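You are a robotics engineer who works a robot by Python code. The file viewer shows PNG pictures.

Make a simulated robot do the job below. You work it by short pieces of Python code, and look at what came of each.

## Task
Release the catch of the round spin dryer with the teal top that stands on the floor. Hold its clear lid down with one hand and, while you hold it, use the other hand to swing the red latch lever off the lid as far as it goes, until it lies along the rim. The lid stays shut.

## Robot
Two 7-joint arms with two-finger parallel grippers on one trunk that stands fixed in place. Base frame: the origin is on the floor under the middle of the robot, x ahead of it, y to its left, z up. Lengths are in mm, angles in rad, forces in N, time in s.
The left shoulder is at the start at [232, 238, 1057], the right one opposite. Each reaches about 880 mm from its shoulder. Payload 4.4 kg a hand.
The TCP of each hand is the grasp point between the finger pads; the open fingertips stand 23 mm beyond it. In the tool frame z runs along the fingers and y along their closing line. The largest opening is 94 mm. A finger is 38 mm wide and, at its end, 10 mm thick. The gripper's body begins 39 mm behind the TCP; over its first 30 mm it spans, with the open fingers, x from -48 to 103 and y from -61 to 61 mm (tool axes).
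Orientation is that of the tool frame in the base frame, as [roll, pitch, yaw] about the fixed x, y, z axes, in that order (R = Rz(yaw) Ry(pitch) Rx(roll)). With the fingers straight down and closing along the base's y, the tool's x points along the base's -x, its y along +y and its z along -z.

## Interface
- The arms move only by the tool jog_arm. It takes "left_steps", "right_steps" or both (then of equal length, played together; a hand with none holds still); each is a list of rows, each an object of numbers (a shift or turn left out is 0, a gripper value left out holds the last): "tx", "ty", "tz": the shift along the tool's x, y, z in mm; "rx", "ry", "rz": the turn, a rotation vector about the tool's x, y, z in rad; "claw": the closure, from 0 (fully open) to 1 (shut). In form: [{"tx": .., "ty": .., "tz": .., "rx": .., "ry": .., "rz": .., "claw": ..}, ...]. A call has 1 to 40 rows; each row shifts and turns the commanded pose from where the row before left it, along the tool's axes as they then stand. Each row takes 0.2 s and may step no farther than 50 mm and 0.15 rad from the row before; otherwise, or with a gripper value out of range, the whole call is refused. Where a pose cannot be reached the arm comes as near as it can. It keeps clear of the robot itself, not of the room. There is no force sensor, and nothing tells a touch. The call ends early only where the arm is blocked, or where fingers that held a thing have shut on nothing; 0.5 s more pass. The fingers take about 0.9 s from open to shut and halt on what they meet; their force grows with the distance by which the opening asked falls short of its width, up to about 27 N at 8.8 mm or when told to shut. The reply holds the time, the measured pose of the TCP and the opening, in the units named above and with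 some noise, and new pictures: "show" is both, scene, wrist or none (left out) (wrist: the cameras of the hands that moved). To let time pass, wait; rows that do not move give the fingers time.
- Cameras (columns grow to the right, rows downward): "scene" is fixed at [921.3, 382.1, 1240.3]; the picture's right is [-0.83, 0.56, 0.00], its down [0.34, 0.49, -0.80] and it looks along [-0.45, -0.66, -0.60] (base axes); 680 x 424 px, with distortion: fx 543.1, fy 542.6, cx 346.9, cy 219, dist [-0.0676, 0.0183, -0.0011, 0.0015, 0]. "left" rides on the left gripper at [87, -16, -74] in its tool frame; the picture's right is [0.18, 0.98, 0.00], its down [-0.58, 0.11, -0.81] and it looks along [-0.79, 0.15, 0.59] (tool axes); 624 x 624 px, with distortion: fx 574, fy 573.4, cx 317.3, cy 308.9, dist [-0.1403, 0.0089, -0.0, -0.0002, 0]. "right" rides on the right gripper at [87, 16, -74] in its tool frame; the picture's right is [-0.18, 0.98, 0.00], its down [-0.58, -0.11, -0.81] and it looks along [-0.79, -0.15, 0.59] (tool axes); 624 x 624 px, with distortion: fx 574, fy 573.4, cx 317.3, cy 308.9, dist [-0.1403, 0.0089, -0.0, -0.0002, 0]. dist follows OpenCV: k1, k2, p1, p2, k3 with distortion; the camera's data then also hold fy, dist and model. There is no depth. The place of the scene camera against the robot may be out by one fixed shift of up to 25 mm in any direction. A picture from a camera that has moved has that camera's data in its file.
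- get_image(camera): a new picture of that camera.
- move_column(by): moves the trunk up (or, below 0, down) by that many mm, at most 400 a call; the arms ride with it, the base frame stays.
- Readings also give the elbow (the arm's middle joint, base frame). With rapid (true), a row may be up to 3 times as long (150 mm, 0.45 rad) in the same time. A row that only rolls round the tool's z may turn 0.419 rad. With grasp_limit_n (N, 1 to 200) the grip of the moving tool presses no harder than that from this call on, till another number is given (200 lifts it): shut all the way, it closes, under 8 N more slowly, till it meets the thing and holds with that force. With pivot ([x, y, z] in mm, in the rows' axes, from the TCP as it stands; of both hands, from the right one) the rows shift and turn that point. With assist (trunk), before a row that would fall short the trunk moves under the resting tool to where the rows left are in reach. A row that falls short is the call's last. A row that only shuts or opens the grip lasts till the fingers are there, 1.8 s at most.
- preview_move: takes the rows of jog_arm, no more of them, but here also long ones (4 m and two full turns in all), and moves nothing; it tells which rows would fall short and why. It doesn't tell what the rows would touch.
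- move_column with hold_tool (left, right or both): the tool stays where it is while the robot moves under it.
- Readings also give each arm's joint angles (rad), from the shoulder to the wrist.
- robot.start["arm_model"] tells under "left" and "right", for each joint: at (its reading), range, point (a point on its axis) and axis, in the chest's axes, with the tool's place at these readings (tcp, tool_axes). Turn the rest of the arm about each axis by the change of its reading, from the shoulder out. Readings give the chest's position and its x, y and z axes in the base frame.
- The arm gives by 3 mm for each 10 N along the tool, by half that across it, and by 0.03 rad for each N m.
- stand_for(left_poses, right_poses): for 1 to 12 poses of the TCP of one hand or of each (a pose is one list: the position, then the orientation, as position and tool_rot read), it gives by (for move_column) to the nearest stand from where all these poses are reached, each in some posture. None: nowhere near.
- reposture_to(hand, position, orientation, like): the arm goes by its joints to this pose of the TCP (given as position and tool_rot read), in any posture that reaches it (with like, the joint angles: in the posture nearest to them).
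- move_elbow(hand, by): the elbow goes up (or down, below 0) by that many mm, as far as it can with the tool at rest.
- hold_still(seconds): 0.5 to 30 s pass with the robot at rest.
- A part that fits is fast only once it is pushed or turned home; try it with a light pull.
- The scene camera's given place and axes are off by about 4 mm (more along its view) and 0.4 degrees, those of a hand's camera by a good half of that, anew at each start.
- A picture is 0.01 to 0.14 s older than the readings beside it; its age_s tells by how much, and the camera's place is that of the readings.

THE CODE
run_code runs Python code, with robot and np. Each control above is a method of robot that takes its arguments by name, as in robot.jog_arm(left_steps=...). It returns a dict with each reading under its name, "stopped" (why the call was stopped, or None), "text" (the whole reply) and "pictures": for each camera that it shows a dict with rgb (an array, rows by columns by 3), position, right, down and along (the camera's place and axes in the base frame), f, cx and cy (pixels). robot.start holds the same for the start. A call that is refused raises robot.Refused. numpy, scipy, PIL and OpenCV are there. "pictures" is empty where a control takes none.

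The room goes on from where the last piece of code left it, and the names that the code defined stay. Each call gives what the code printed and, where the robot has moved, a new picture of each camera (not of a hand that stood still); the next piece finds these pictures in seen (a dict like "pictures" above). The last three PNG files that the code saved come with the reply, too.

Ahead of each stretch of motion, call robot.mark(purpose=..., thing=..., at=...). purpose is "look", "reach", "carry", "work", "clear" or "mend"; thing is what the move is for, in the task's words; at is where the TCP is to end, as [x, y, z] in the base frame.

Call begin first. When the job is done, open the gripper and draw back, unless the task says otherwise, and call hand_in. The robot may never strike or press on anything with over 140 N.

Request:
begin()

```text
The code runs in /workdir/runs/start0.
clock: 0.0
left_position: [614.7, 191.3, 926.4]
left_tool_rot: [3.141, 0.001, -3.141]
left_finger_gap: 93.9
left_joint angles: [1.553, 1.197, -0.653, 2.189, -1.606, 1.868, -1.852]
left_elbow: [489.5, 500.6, 991.5]
right_position: [506.9, -362.2, 929.1]
right_tool_rot: [-3.141, 0.0, 3.142]
right_finger_gap: 94.0
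right_joint angles: [0.386, 1.553, 0.449, 2.393, -1.487, 1.74, -2.222]
right_elbow: [278.0, -612.9, 1029.1]
trunk travel left (down, up): [-75.0, 314.0]
chest position: [186.1, 1.1, 1064.2]
chest axes: [[0.8004, 0.0003, -0.5994], [-0.0004, 1.0, 0.0], [0.5994, 0.0002, 0.8004]]
at 0 s; pictures: scene, right, left
```

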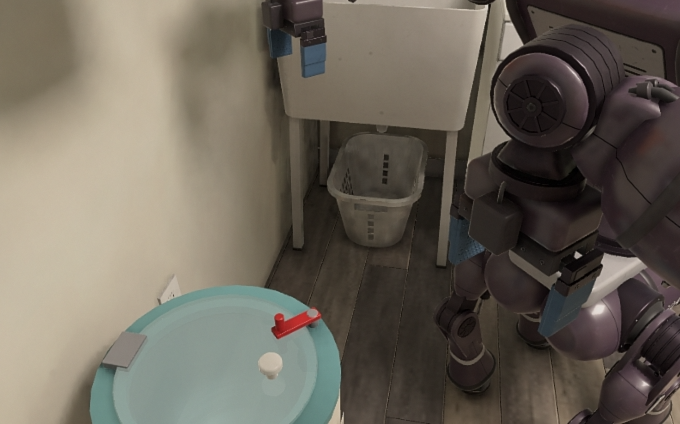

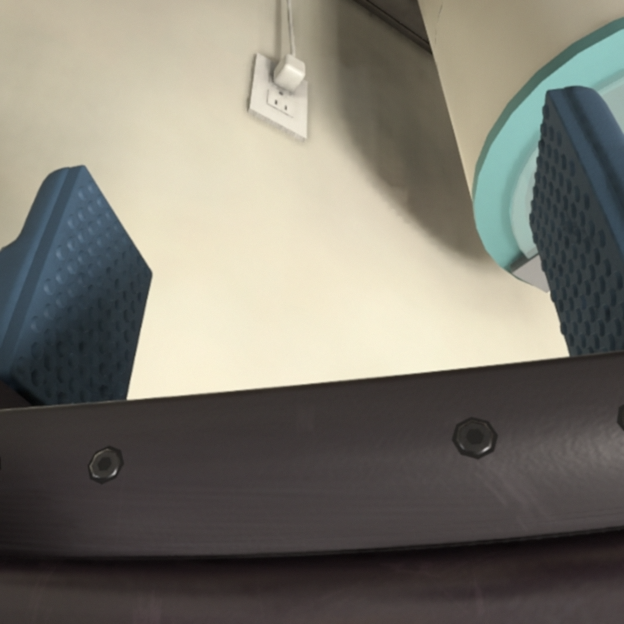

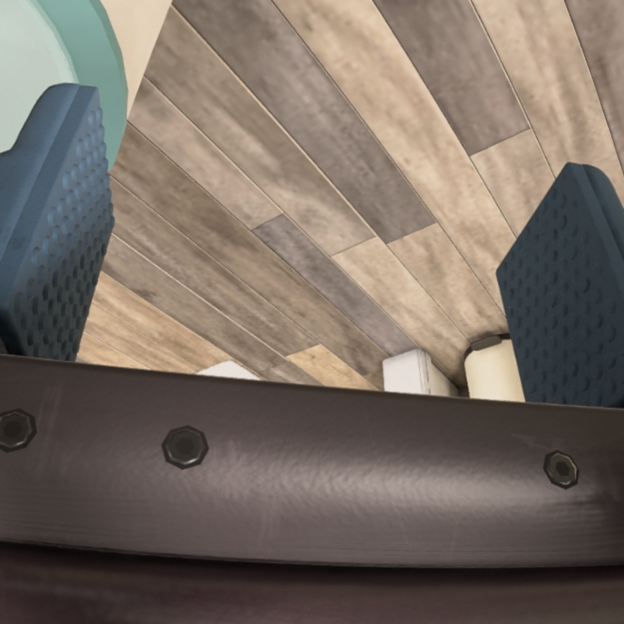

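```python
from PIL import Image
import cv2, json
s=robot.start
for k,v in s.items():
    if k not in('pictures','text'): print(k,v)
for c,p in s['pictures'].items():
    print(c,{k:v for k,v in p.items() if k!='rgb'})
ims=[robot.get_image(camera='scene') for i in range(8)]
print(ims[0].keys())
sc=np.mean([i['pictures']['scene']['rgb'].astype(float) for i in ims],0).astype(np.uint8)
Image.fromarray(sc[260:424,70:370]).resize((1500,820),Image.BICUBIC).save('a.png')
Image.fromarray(sc[295:395,245:345]).resize((1000,1000),Image.BICUBIC).save('b.png')
Image.fromarray(sc).resize((1360,848),Image.BICUBIC).save('c.png')
```

```text
stopped None
clock 0.0
left_position [614.7, 191.3, 926.4]
left_tool_rot [3.141, 0.001, -3.141]
left_finger_gap 93.9
left_joint angles [1.553, 1.197, -0.653, 2.189, -1.606, 1.868, -1.852]
left_elbow [489.5, 500.6, 991.5]
right_position [506.9, -362.2, 929.1]
right_tool_rot [-3.141, 0.0, 3.142]
right_finger_gap 94.0
right_joint angles [0.386, 1.553, 0.449, 2.393, -1.487, 1.74, -2.222]
right_elbow [278.0, -612.9, 1029.1]
trunk travel left (down, up) [-75.0, 314.0]
chest position [186.1, 1.1, 1064.2]
chest axes [[0.8004, 0.0003, -0.5994], [-0.0004, 1.0, 0.0], [0.5994, 0.0002, 0.8004]]
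arm_model {'left': {'at': [1.55334, 1.19799, -0.65275, 2.18882, -1.60605, 1.86733, -1.85145], 'range': [[-1.15192, 2.96706], [-0.40143, 2.56563], [-2.56563, 2.56563], [0.03491, 2.51327], [-2.86234, 2.86234], [-2.00713, 2.00713], [-3.00197, 3.00197]], 'point': [[20.0, 170.8, 0.0], [41.8, 238.4, 20.5], [111.8, 322.7, 45.3], [290.6, 500.6, 123.4], [319.8, 407.4, 184.3], [328.6, 191.5, 276.6], [361.5, 191.5, 232.6]], 'axis': [[0.0, -0.9553, -0.2955], [0.0174, -0.2955, 0.9552], [-0.623, -0.7504, -0.2208], [0.6106, -0.2902, -0.7368], [-0.0373, 0.9188, -0.3929], [0.769, 0.2775, 0.5759], [-0.5994, -0.0001, 0.8005]], 'slides': [False, False, False, False, False, False, False], 'tcp': [425.7, 191.5, 147.0], 'tool_axes': [[-0.8005, -0.0005, -0.5994], [-0.0005, 1.0, -0.0002], [0.5994, 0.0001, -0.8005]]}, 'right': {'at': [0.38607, 1.55317, 0.44855, 2.39232, -1.48632, 1.74062, -2.22163], 'range': [[-1.15192, 2.96706], [-0.40143, 2.56563], [-2.56563, 2.56563], [0.03491, 2.51327], [-2.86234, 2.86234], [-2.00713, 2.00713], [-3.00197, 3.00197]], 'point': [[20.0, -170.8, 0.0], [28.2, -244.3, 1.5], [41.4, -355.8, 2.0], [93.8, -613.5, 26.2], [153.8, -546.2, 97.8], [242.4, -362.0, 213.7], [275.3, -362.0, 169.7]], 'axis': [[0.0, -0.9553, 0.2955], [-0.9264, -0.1113, -0.3597], [0.1176, -0.9931, 0.0043], [-0.724, -0.0827, 0.6848], [0.3769, 0.784, 0.4932], [-0.6368, 0.606, -0.4768], [0.5993, -0.0001, -0.8005]], 'slides': [False, False, False, False, False, False, False], 'tcp': [339.4, -362.0, 84.0], 'tool_axes': [[-0.8005, 0.0001, -0.5993], [0.0001, 1.0, 0.0], [0.5993, -0.0001, -0.8005]]}}
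scene {'position': array([ 921.3,  382.1, 1240.3]), 'right': array([-0.8274,  0.5616,  0.    ]), 'down': array([ 0.335 ,  0.4935, -0.8027]), 'along': array([-0.4508, -0.6641, -0.5964]), 'f': 543.1, 'cx': 346.9, 'cy': 219.0, 'fy': 542.6, 'dist': array([-0.0676,  0.0183, -0.0011,  0.0015,  0.    ]), 'model': 'radial', 'age_s': 0.105}
right {'position': array([ 421.1, -346.8, 1002.2]), 'right': array([1.845e-01, 9.829e-01, 3.000e-04]), 'down': array([ 0.5829, -0.1097,  0.8051]), 'along': array([ 0.7913, -0.1484, -0.5931]), 'f': 574.0, 'cx': 317.3, 'cy': 308.9, 'fy': 573.4, 'dist': array([-0.1403,  0.0089, -0.    , -0.0002,  0.    ]), 'model': 'radial', 'age_s': 0.106}
left {'position': array([ 526.9,  174.2, 1001.8]), 'right': array([-1.847e-01,  9.827e-01, -1.000e-04]), 'down': array([0.5814, 0.1094, 0.8062]), 'along': array([ 0.7924,  0.1489, -0.5916]), 'f': 574.0, 'cx': 317.3, 'cy': 308.9, 'fy': 573.4, 'dist': array([-0.1403,  0.0089, -0.    , -0.0002,  0.    ]), 'model': 'radial', 'age_s': 0.115}
dict_keys(['stopped', 'text', 'taken', 'pictures'])
at 3 s; pictures: a.png, b.png, c.png
```

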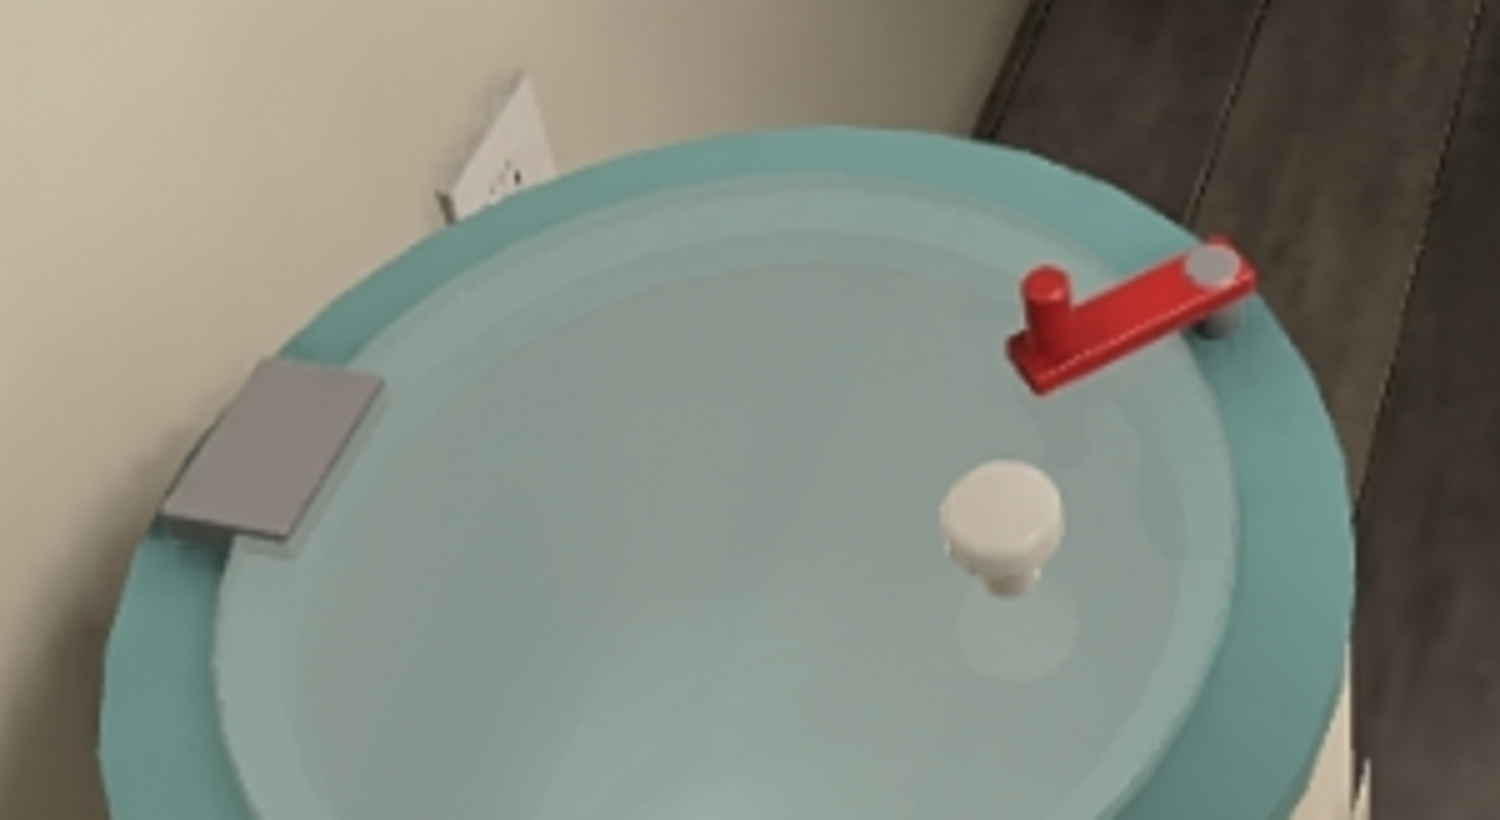

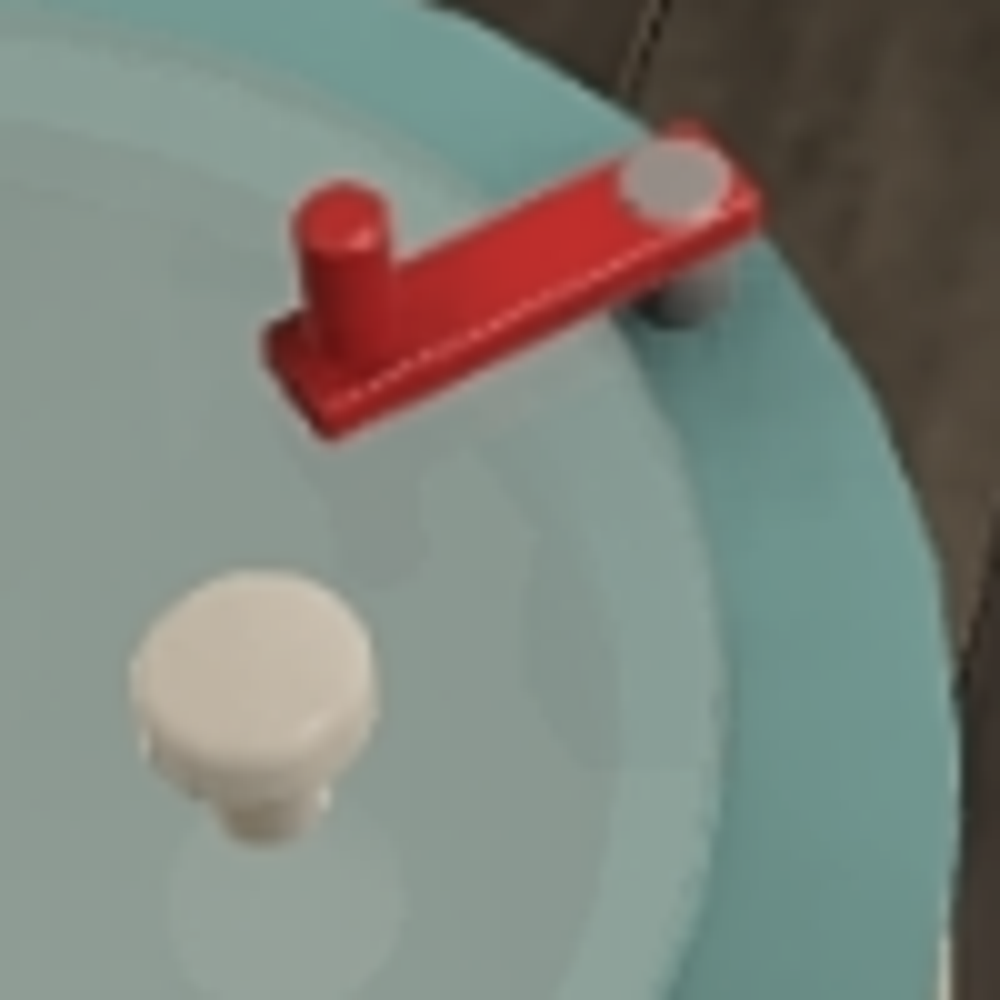

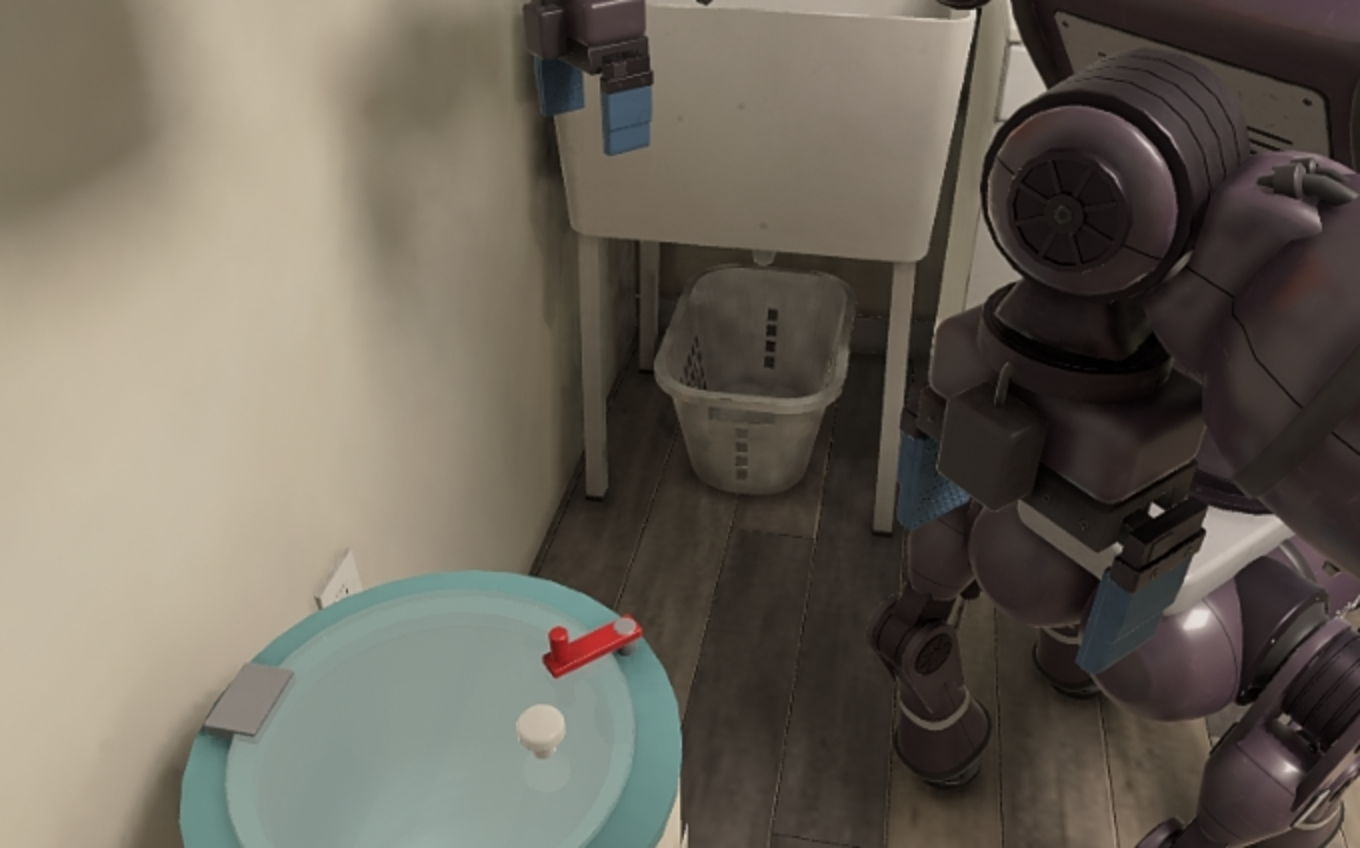

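```python
def avg(cam,n=6):
    ims=[robot.get_image(camera=cam)['pictures'][cam] for i in range(n)]
    p=dict(ims[0]); p['rgb']=np.mean([i['rgb'].astype(float) for i in ims],0).astype(np.uint8)
    for k in('position','right','down','along'): p[k]=np.mean([i[k] for i in ims],0)
    return p
def ray(p,uv):
    K=np.array([[p['f'],0,p['cx']],[0,p['fy'],p['cy']],[0,0,1]])
    uv=np.array(uv,float).reshape(-1,1,2)
    n=cv2.undistortPointsIter(uv,K,np.array(p['dist']),None,None,(3,50,1e-9)).reshape(-1,2)
    d=n[:,:1]*p['right']+n[:,1:]*p['down']+p['along']
    return d/np.linalg.norm(d,axis=1,keepdims=True)
def onz(p,uv,z):
    d=ray(p,uv); t=(z-p['position'][2])/d[:,2]
    return p['position']+d*t[:,None]
def proj(p,X):
    X=np.array(X,float).reshape(-1,3)-p['position']
    c=np.stack([X@p['right'],X@p['down'],X@p['along']],1)
    K=np.array([[p['f'],0,p['cx']],[0,p['fy'],p['cy']],[0,0,1]])
    return cv2.projectPoints(c,np.zeros(3),np.zeros(3),K,np.array(p['dist']))[0].reshape(-1,2)
def crop(p,x0,y0,x1,y1,k,name):
    Image.fromarray(p['rgb'][y0:y1,x0:x1]).resize(((x1-x0)*k,(y1-y0)*k),Image.BICUBIC).save(name)
S0=avg('scene');L0=avg('left');R0=avg('right')
crop(R0,424,0,624,320,4,'a.png'); crop(L0,0,0,200,200,5,'b.png')
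np.set_printoptions(precision=3,suppress=True)
for z in (600,650,700,750):
    print(z,onz(S0,[(279,316.5),(312,312.5),(270,361),(124,350)],z))
```

```text
600 [[ 673.886 -175.549  600.   ]
 [ 625.573 -153.572  600.   ]
 [ 727.63  -104.574  600.   ]
 [ 902.884 -245.062  600.   ]]
650 [[ 693.207 -132.003  650.   ]
 [ 648.666 -111.742  650.   ]
 [ 742.754  -66.57   650.   ]
 [ 904.322 -196.088  650.   ]]
700 [[ 712.527  -88.457  700.   ]
 [ 671.759  -69.913  700.   ]
 [ 757.877  -28.566  700.   ]
 [ 905.76  -147.114  700.   ]]
750 [[731.847 -44.911 750.   ]
 [694.852 -28.083 750.   ]
 [773.001   9.437 750.   ]
 [907.198 -98.14  750.   ]]
at 6 s; pictures: a.png, b.png
```

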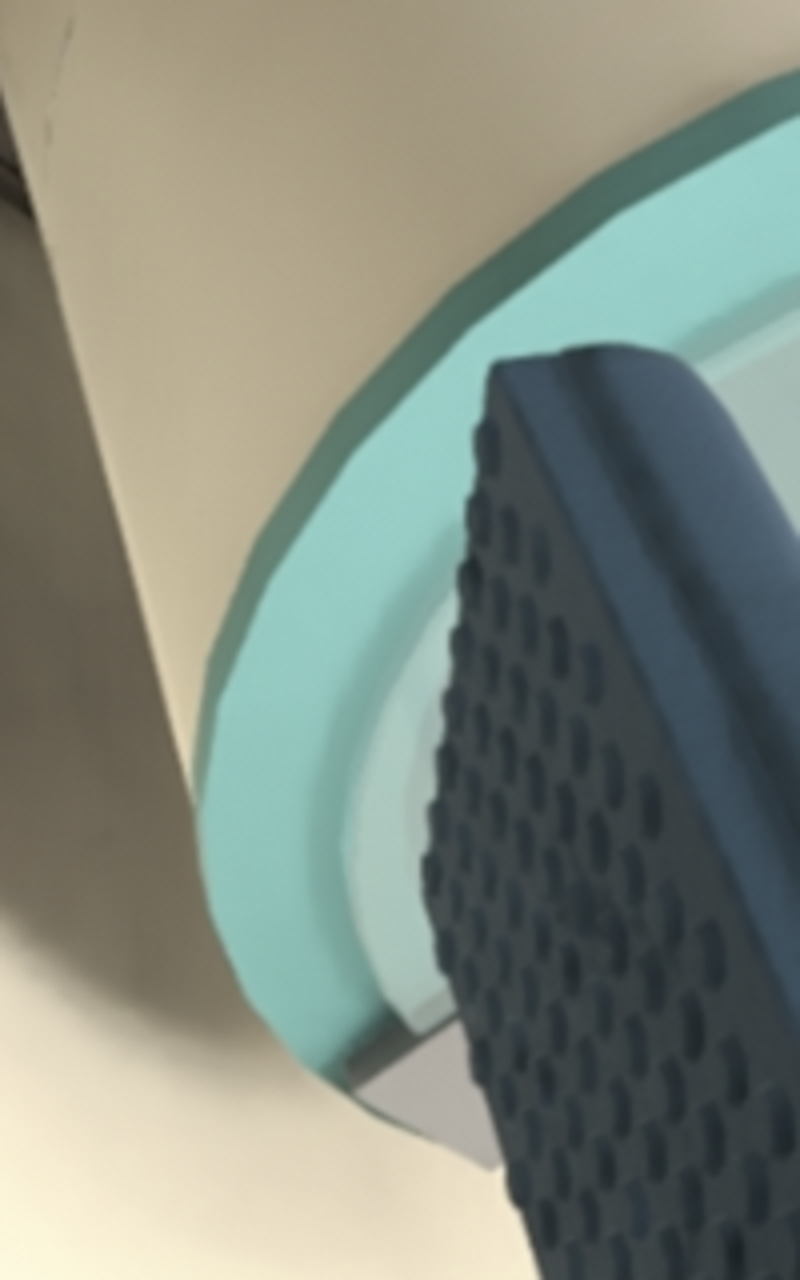

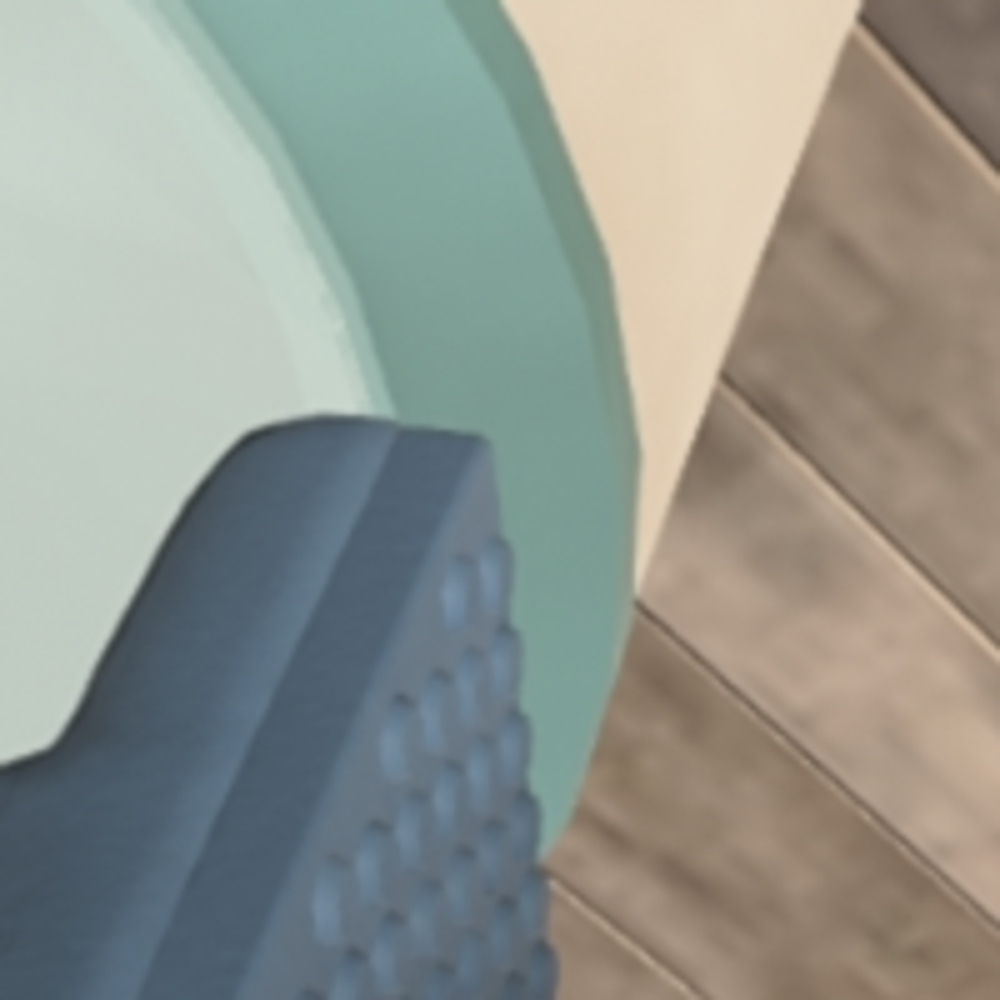

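```python
from scipy.optimize import least_squares
def cp(pts,x0,y0,k): return (np.array(pts,float)+.5)/k-.5+[x0,y0]
rR=cp([(798,117),(620,212),(470,328),(352,455),(270,582),(218,705),(199,820),(212,915),(250,1000),(310,1068)],424,0,4)
rL=cp([(447,2),(505,100),(588,305),(625,500),(620,670),(575,815)],0,0,5)
rS=cp([(100,750),(108,650),(135,560),(340,297),(440,232),(560,178),(700,140),(830,125),(920,130),(1020,150),(1110,185),(1290,340),(1340,450),(1355,560),(1342,670)],70,260,5)
def res(q,sh=False):
    o=[]
    for p,uv in((R0,rR),(L0,rL),(S0,rS)):
        pp=dict(p)
        if sh and p is S0: pp['position']=p['position']+q[4:7]
        X=onz(pp,uv,q[2]); o+=list(np.hypot(X[:,0]-q[0],X[:,1]-q[1])-q[3])
    if sh:o+=list(q[4:7]/12)
    return np.array(o)
f=least_squares(res,[800,-100,680,170]);print(f.x,f.fun)
f=least_squares(lambda q:res(q,True),[800,-100,680,170,0,0,0]);print(f.x,f.fun)
# fingertips in scene
from scipy.spatial.transform import Rotation as Rot
im=cv2.resize(S0['rgb'],None,fx=3,fy=3,interpolation=cv2.INTER_CUBIC)
for h in('left','right'):
    P=np.array(s[h+'_position']);R=Rot.from_euler('xyz',s[h+'_tool_rot']).as_matrix()
    pts=[P+R@np.array([x,y,23]) for x in(-19,19) for y in(-57,-47,47,57)]
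    for u in proj(S0,pts): cv2.circle(im,tuple(((u+.5)*3).astype(int)),2,(255,255,0),-1)
Image.fromarray(im).save('a.png')
```

```text
[ 802.696 -102.476  626.102  174.731] [  3.866   3.994   3.397   2.216   0.53   -0.802  -2.544  -5.129  -7.842
 -10.797   5.132   5.457   4.968   3.843   2.436   0.107  -0.87    0.156
   1.089   4.163   4.277   3.995   3.697   4.156   3.09    1.512  -0.637
  -6.073  -8.221  -9.419  -9.747]
[804.964 -99.609 612.012 171.669   2.275  13.902 -11.15 ] [ 0.106  0.238  0.13  -0.108 -0.443  0.013  0.431  0.101 -0.047 -0.37
 -0.553 -0.087  0.069  0.119  0.353  0.095  0.581  0.085 -0.268 -0.214
 -0.487 -0.753 -0.474  1.01   0.92   0.708  0.09  -0.893 -0.826 -0.28
  0.754  0.19   1.158 -0.929]
at 6 s; pictures: none, as the robot has not moved
```

View /workdir/runs/start0/a.png

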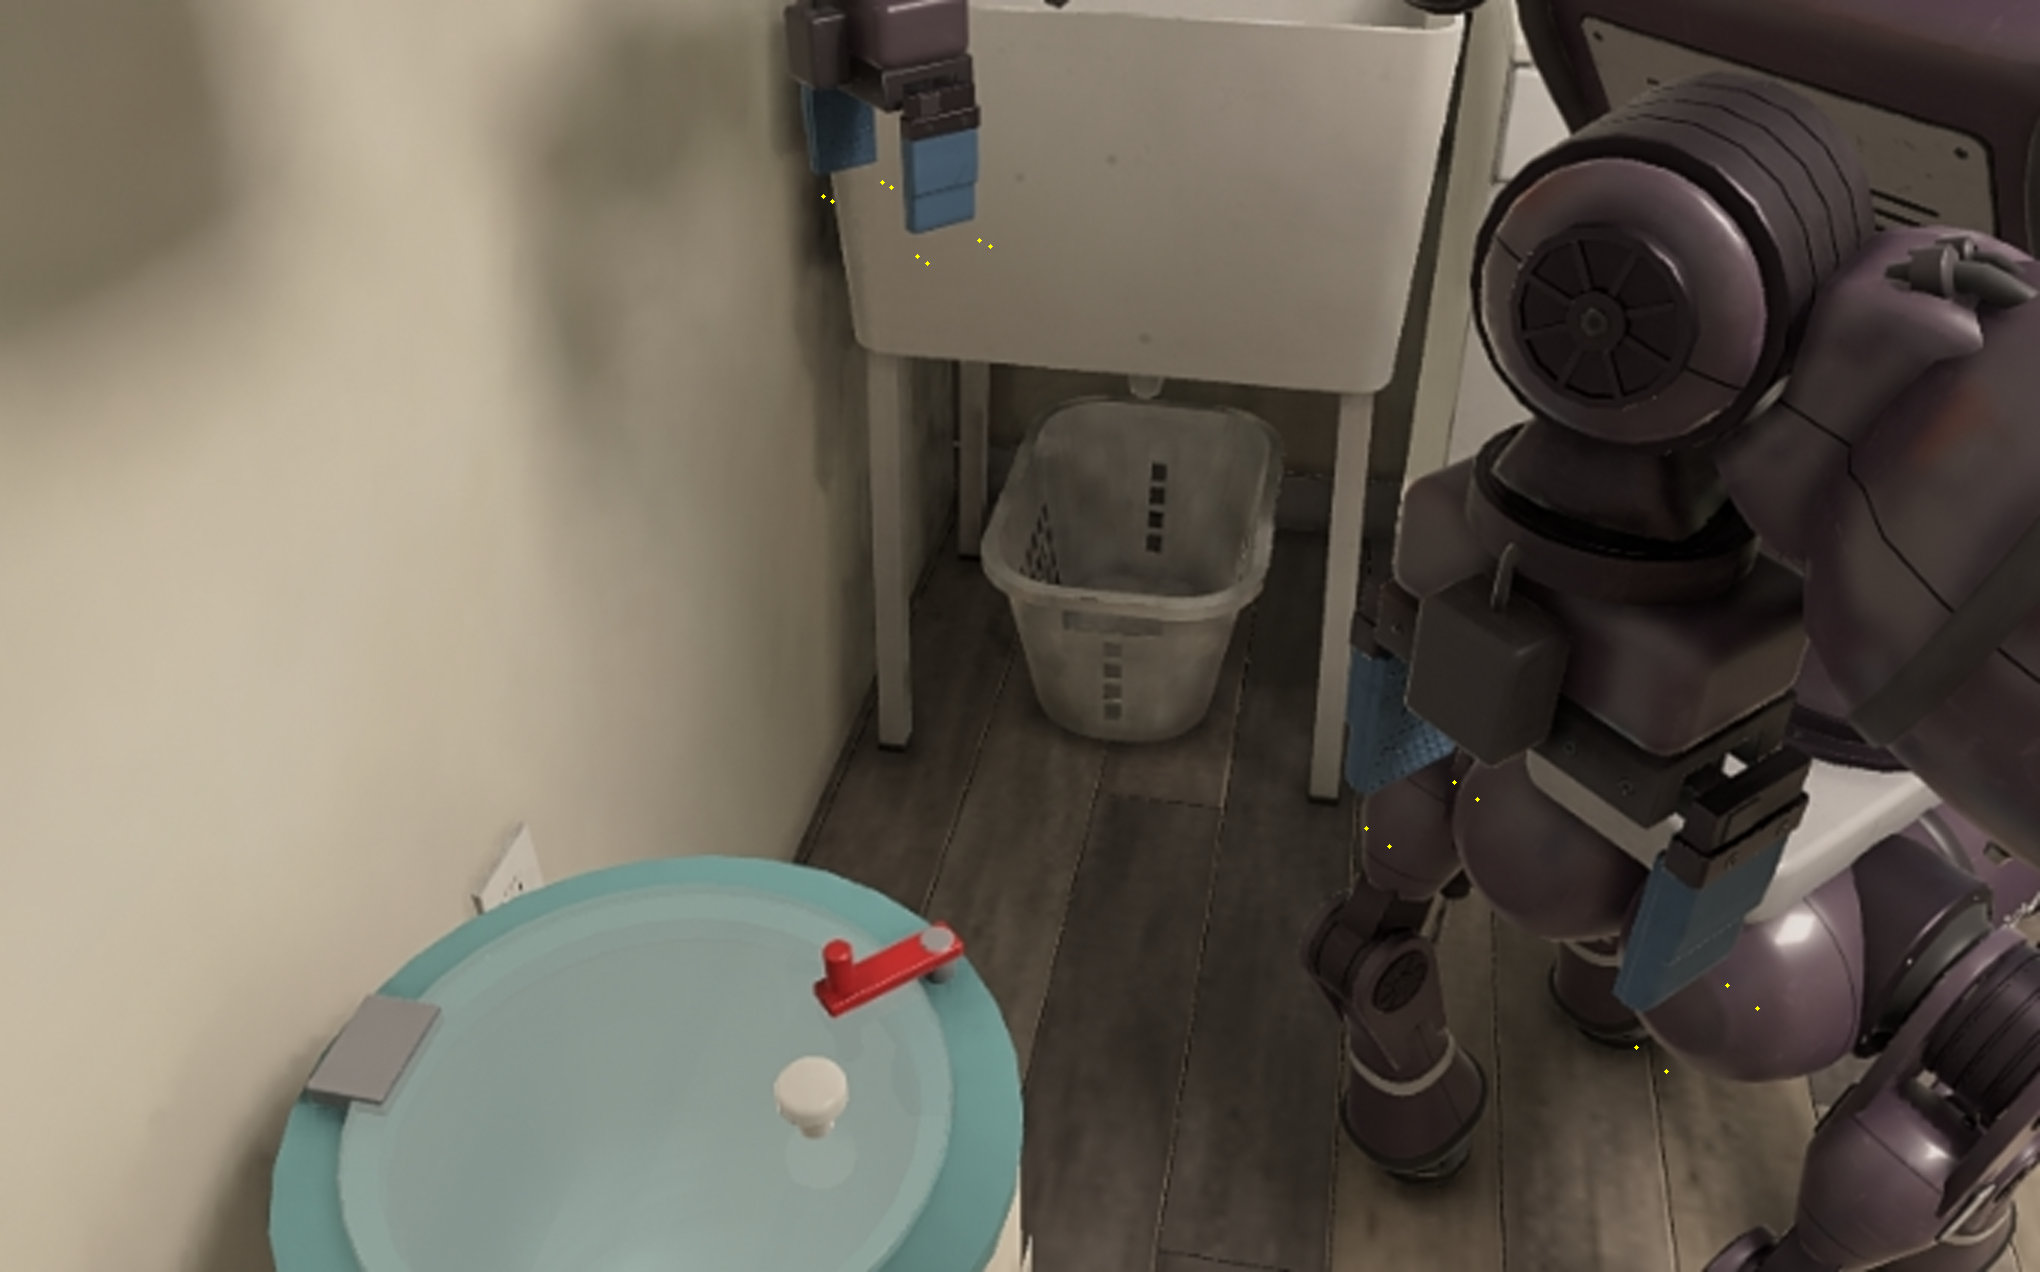

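```python
shift=f.x[4:7].copy()
S=dict(S0);S['position']=S0['position']+shift
def B(pts): return cp(pts,245,295,10)
print('post base',onz(S,B([(680,290)]),612))
for z in (620,625,630,635,640): print(z,'pivot top',onz(S,B([(675,180)]),z),'peg base',onz(S,B([(352,340)]),z),'corners',onz(S,B([(262,335),(325,412),(760,195),(690,118)]),z)[:,:2].round(0).tolist())
for z in (650,655,660,665,670): print(z,'peg top',onz(S,B([(342,217)]),z),'knob top',onz(S,B([(252,660)]),z))
for z in (615,620,625):print('knob base',onz(S,B([(265,805)]),z))
print('hinge',onz(S,cp([(265,358),(385,378),(290,537),(163,512)],70,260,5),628))
print('hinge R',onz(R0,cp([(355,1092),(493,1168)],424,0,4),628))
```

```text
post base [[ 649.78  -100.212  612.   ]]
620 pivot top [[ 642.226 -113.478  620.   ]] peg base [[ 698.943 -112.475  620.   ]] corners [[710.0, -121.0], [709.0, -102.0], [633.0, -104.0], [633.0, -123.0]]
625 pivot top [[ 644.536 -109.296  625.   ]] peg base [[ 700.787 -108.301  625.   ]] corners [[711.0, -117.0], [711.0, -98.0], [635.0, -99.0], [636.0, -119.0]]
630 pivot top [[ 646.845 -105.114  630.   ]] peg base [[ 702.63  -104.127  630.   ]] corners [[713.0, -112.0], [712.0, -94.0], [638.0, -95.0], [638.0, -115.0]]
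635 pivot top [[ 649.155 -100.932  635.   ]] peg base [[704.474 -99.954 635.   ]] corners [[715.0, -108.0], [714.0, -90.0], [640.0, -91.0], [641.0, -111.0]]
640 pivot top [[651.464 -96.75  640.   ]] peg base [[706.318 -95.78  640.   ]] corners [[717.0, -104.0], [716.0, -86.0], [643.0, -87.0], [643.0, -106.0]]
650 peg top [[ 699.855 -109.025  650.   ]] knob top [[748.326 -45.045 650.   ]]
655 peg top [[ 701.787 -104.665  655.   ]] knob top [[749.839 -41.237 655.   ]]
660 peg top [[ 703.718 -100.305  660.   ]] knob top [[751.352 -37.429 660.   ]]
665 peg top [[705.65  -95.945 665.   ]] knob top [[752.865 -33.621 665.   ]]
670 peg top [[707.581 -91.585 670.   ]] knob top [[754.378 -29.814 670.   ]]
knob base [[748.003 -48.497 615.   ]]
knob base [[749.432 -44.878 620.   ]]
knob base [[750.862 -41.259 625.   ]]
hinge [[ 897.748 -229.424  628.   ]
 [ 870.235 -202.148  628.   ]
 [ 910.815 -160.052  628.   ]
 [ 938.385 -188.262  628.   ]]
hinge R [[ 895.441 -231.832  628.   ]
 [ 935.147 -191.057  628.   ]]
at 6 s; pictures: none, as the robot has not moved
```

```python
from scipy.spatial.transform import Slerp
RD=np.array([[-1,0,0],[0,1,0],[0,0,-1.]])
def Rz(d): return Rot.from_euler('z',d,degrees=True).as_matrix()
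def Rx(d): return Rot.from_euler('x',d,degrees=True).as_matrix()
cmd={h:(np.array(s[h+'_position']),Rot.from_euler('xyz',s[h+'_tool_rot']).as_matrix()) for h in('left','right')}
def rows(start,poses,claws=None):
    P,R=start;o=[]
    for i,(p,r) in enumerate(poses):
        t=R.T@(np.array(p)-P);w=Rot.from_matrix(R.T@r).as_rotvec()
        d=dict(zip(('tx','ty','tz','rx','ry','rz'),map(float,[*t,*w])))
        if claws is not None and claws[i] is not None:d['claw']=float(claws[i])
        o.append(d);P,R=np.array(p),r
    return o
def ease(n): 
    u=np.arange(1,n+1)/n; return u*u*(3-2*u)
def path(start,p1,r1,n,via=None):
    p0,r0=start;p1=np.array(p1,float);via=(p0+p1)/2 if via is None else np.array(via,float)
    sl=Slerp([0,1],Rot.from_matrix([r0,r1]))
    return [((1-u)**2*p0+2*u*(1-u)*via+u*u*p1,sl(u).as_matrix()) for u in ease(n)]
print('wall foot',onz(S,[(266,286),(290,232)],0))
RL=Rz(-20)@Rx(-18)@RD; print(RL)
RR=Rz(25)@RD
pl=[([815,25,720],RL),([822,10,638],RL)]
pr=[([640,-130,745],RR),([704,-100,661],RR)]
piv=np.array([649.5,-100.4,661])
for a in(-30,-60,-92):
    pl.append(pl[-1]);pr.append((piv+Rz(a)@[55,0,0],Rz(a)@RR))
r=robot.preview_move(left_steps=rows(cmd['left'],pl),right_steps=rows(cmd['right'],pr));print(r['text'])
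pr2=pr[:2]+[(piv+Rz(a)@[55,0,0],RR) for a in (30,60,92)]
r=robot.preview_move(left_steps=rows(cmd['left'],pl),right_steps=rows(cmd['right'],pr2));print(r['text'])
def pose6(p,r):return [*map(float,p),*map(float,Rot.from_matrix(r).as_euler('xyz'))]
print(robot.stand_for(left_poses=[pose6(*x) for x in pl],right_poses=[pose6(*x) for x in pr])['text'])
```

```text
wall foot [[  419.128  -817.306     0.   ]
 [  212.913 -1023.827     0.   ]]
[[-0.94   0.325 -0.106]
 [ 0.342  0.894 -0.29 ]
 [ 0.    -0.309 -0.951]]
every row is in reach
every row is in reach
by: None
at 9 s; pictures: scene
```

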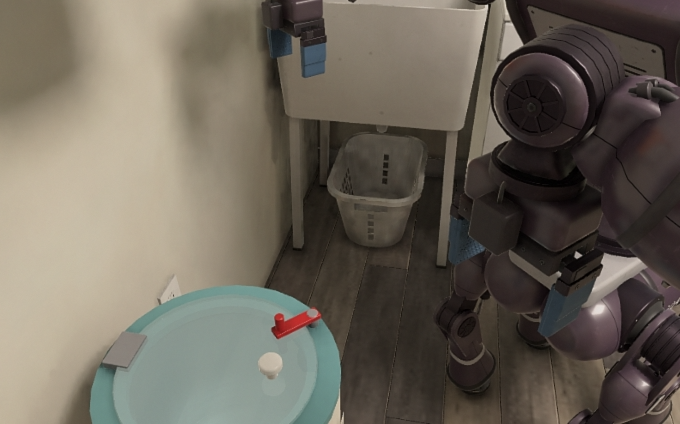

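```python
print(r)
for x in pl[:2]: print('L',x[0],robot.stand_for(left_poses=[pose6(*x)])['text'])
for x in pr: print('R',x[0],robot.stand_for(right_poses=[pose6(*x)])['text'])
def Ry(d): return Rot.from_euler('y',d,degrees=True).as_matrix()
C=np.array(s['chest axes']).T;Cp=np.array(s['chest position'])
def fk(h,q,C=C,Cp=Cp):
    m=s['arm_model'][h];R=np.eye(3);t=np.zeros(3);pts=[]
    for i in range(7):
        a=np.array(m['axis'][i]);p=np.array(m['point'][i]);pts.append(Cp+C@(R@p+t))
        Q=Rot.from_rotvec(a*(q[i]-m['at'][i])).as_matrix();t=t+R@(p-Q@p);R=R@Q
    return Cp+C@(R@m['tcp']+t),C@R@np.array(m['tool_axes']).T,np.array(pts)
def ik(h,P,R,q0):
    m=s['arm_model'][h];rg=np.array(m['range'])
    def e(q):
        p,r,_=fk(h,q);return np.r_[p-P,300*Rot.from_matrix(R.T@r).as_rotvec(),1*(q-q0)]
    o=least_squares(e,q0,bounds=(rg[:,0],rg[:,1]));return o.x,np.linalg.norm(o.fun[:6])
for h,ps in(('left',pl[:2]+[([815,10,638],Rz(-20)@Rx(-18)@Ry(-12)@RD)]),('right',pr)):
    q=np.array(s[h+'_joint angles'])
    for p,R in ps:
        q,e=ik(h,np.array(p),R,q);print(h,q,round(e,2),fk(h,q)[2][[3,5]].round(0).tolist())
```

```text
{'stopped': None, 'text': 'every row is in reach', 'every row is in reach': '', 'pictures': {}}
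L [815, 25, 720] by: 0.0
L [822, 10, 638] by: None
R [640, -130, 745] by: 0.0
R [704, -100, 661] by: 0.0
R [ 697.131 -127.9    661.   ] by: 0.0
R [ 677.    -148.031  661.   ] by: 0.0
R [ 647.581 -155.366  661.   ] by: 0.0
left [ 1.653  0.565 -0.894  1.093 -1.812  1.43  -2.735] 0.01 [[567.0, 295.0, 894.0], [832.0, 72.0, 874.0]]
left [ 1.635  0.424 -0.928  0.816 -1.841  1.299 -2.886] 0.0 [[559.0, 247.0, 871.0], [839.0, 57.0, 792.0]]
left [ 1.533  0.515 -0.914  1.075 -1.98   1.127 -2.727] 0.0 [[542.0, 291.0, 850.0], [800.0, 68.0, 789.0]]
right [ 1.207  0.763 -0.609  1.971 -2.201  1.897 -2.494] 0.01 [[461.0, -413.0, 814.0], [640.0, -130.0, 907.0]]
right [ 1.271  0.638 -0.712  1.605 -2.314  1.694 -2.645] 0.0 [[479.0, -364.0, 802.0], [704.0, -100.0, 823.0]]
right [ 1.174  0.621 -0.578  1.653 -2.389  1.759 -2.209] 0.0 [[453.0, -371.0, 781.0], [697.0, -128.0, 823.0]]
right [ 1.063  0.572 -0.441  1.734 -2.489  1.842 -1.767] 0.0 [[418.0, -369.0, 755.0], [677.0, -148.0, 823.0]]
right [ 0.949  0.467 -0.309  1.831 -2.634  1.942 -1.308] 0.0 [[377.0, -348.0, 723.0], [648.0, -155.0, 823.0]]
at 11 s; pictures: scene
```

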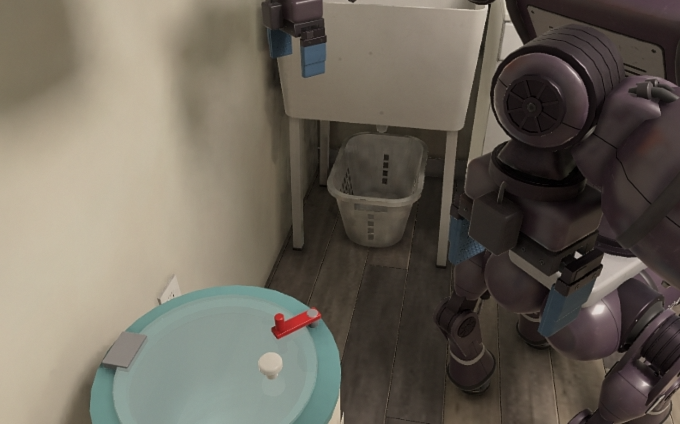

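```python
RL=Rz(-20)@Rx(-18)@Ry(-10)@RD
print(robot.stand_for(left_poses=[pose6([815,8,632],RL)])['text'])
n=16
pL=path(cmd['left'],[805,25,715],RL,n,via=[760,70,850])
pR=path(cmd['right'],[645,-128,745],RR,n,via=[575,-215,850])
cl=list(np.linspace(0,1,n+1)[1:]);cr=list(np.linspace(0,0.42,n+1)[1:])
a,b=rows(cmd['left'],pL,cl),rows(cmd['right'],pR,cr)
t=robot.preview_move(left_steps=a,right_steps=b)['text'];print(t)
if 'every row' in t:
    robot.mark(purpose='reach',thing='clear lid and red latch lever of the spin dryer',at=[805,25,715])
    r=robot.jog_arm(left_steps=a,right_steps=b);print(r['text'])
    cmd['left']=pL[-1];cmd['right']=pR[-1]
```

```text
by: 0.0
every row is in reach
clock: 17.4
left_position: [804.8, 25.0, 716.8]
left_tool_rot: [-2.822, 0.166, 2.852]
left_finger_gap: 0.0
left_joint angles: [1.597, 0.654, -0.941, 1.288, -1.883, 1.244, -2.606]
left_elbow: [553.6, 330.4, 886.4]
right_position: [646.3, -127.9, 743.5]
right_tool_rot: [-3.141, -0.002, -2.709]
right_finger_gap: 53.9
right_joint angles: [1.391, 0.922, -0.881, 1.955, -2.032, 1.682, -2.367]
right_elbow: [497.6, -441.5, 882.5]
left joints allow a turn about the tool's z of: [0.349, -6.109]
right joints allow a turn about the tool's z of: [5.585, -0.698]
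trunk travel left (down, up): [-75.0, 314.0]
chest position: [186.1, 1.0, 1064.2]
chest axes: [[0.8004, 0.0, -0.5994], [0.0, 1.0, 0.0], [0.5994, 0.0, 0.8004]]
at 17 s; pictures: scene, right, left
```

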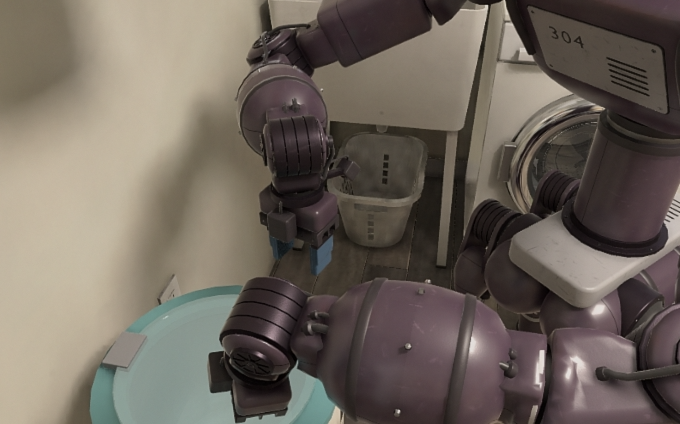

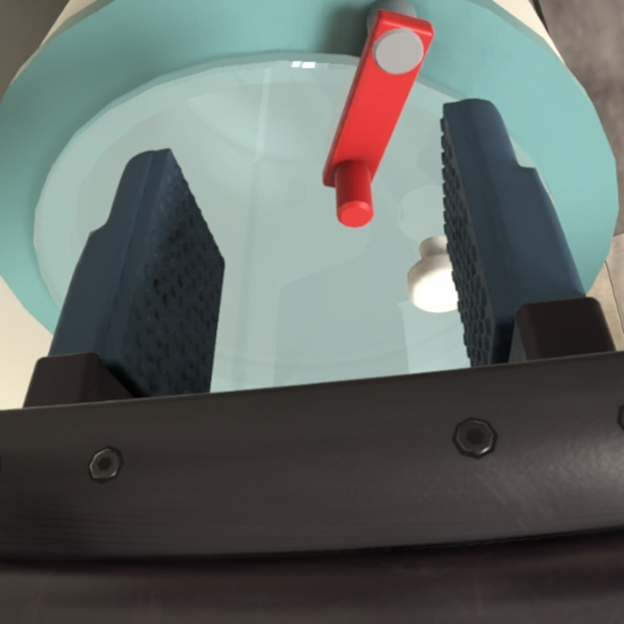

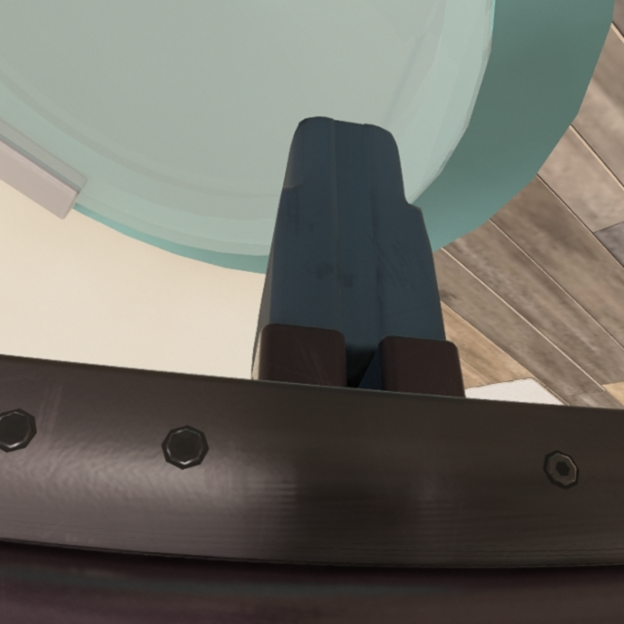

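```python
R1=avg('right');L1=avg('left')
crop(R1,290,0,490,250,5,'d.png');crop(L1,0,0,624,320,3,'e.png');crop(R1,0,0,624,400,3,'f.png')
def tri(obs):
    A=np.zeros((3,3));b=np.zeros(3);ds=[]
    for p,uv in obs:
        d=ray(p,uv)[0];M=np.eye(3)-np.outer(d,d);A+=M;b+=M@p['position'];ds.append((M,p['position']))
    X=np.linalg.solve(A,b);return X,[round(float(np.linalg.norm(M@(X-o))),2) for M,o in ds]
print('pivot',tri([(S,B([(675,180)])),(R1,(398.5,51))]))
print('peg',tri([(S,B([(342,217)])),(R1,(354.5,213))]))
print('knob',tri([(S,B([(252,660)])),(R1,(438,291))]))
```

```text
pivot (array([650.608, -97.977, 638.378]), [0.16, 0.16])
peg (array([704.734, -97.931, 662.679]), [0.04, 0.04])
knob (array([749.984, -42.354, 654.304]), [0.63, 0.63])
at 21 s; pictures: d.png, e.png, f.png
```

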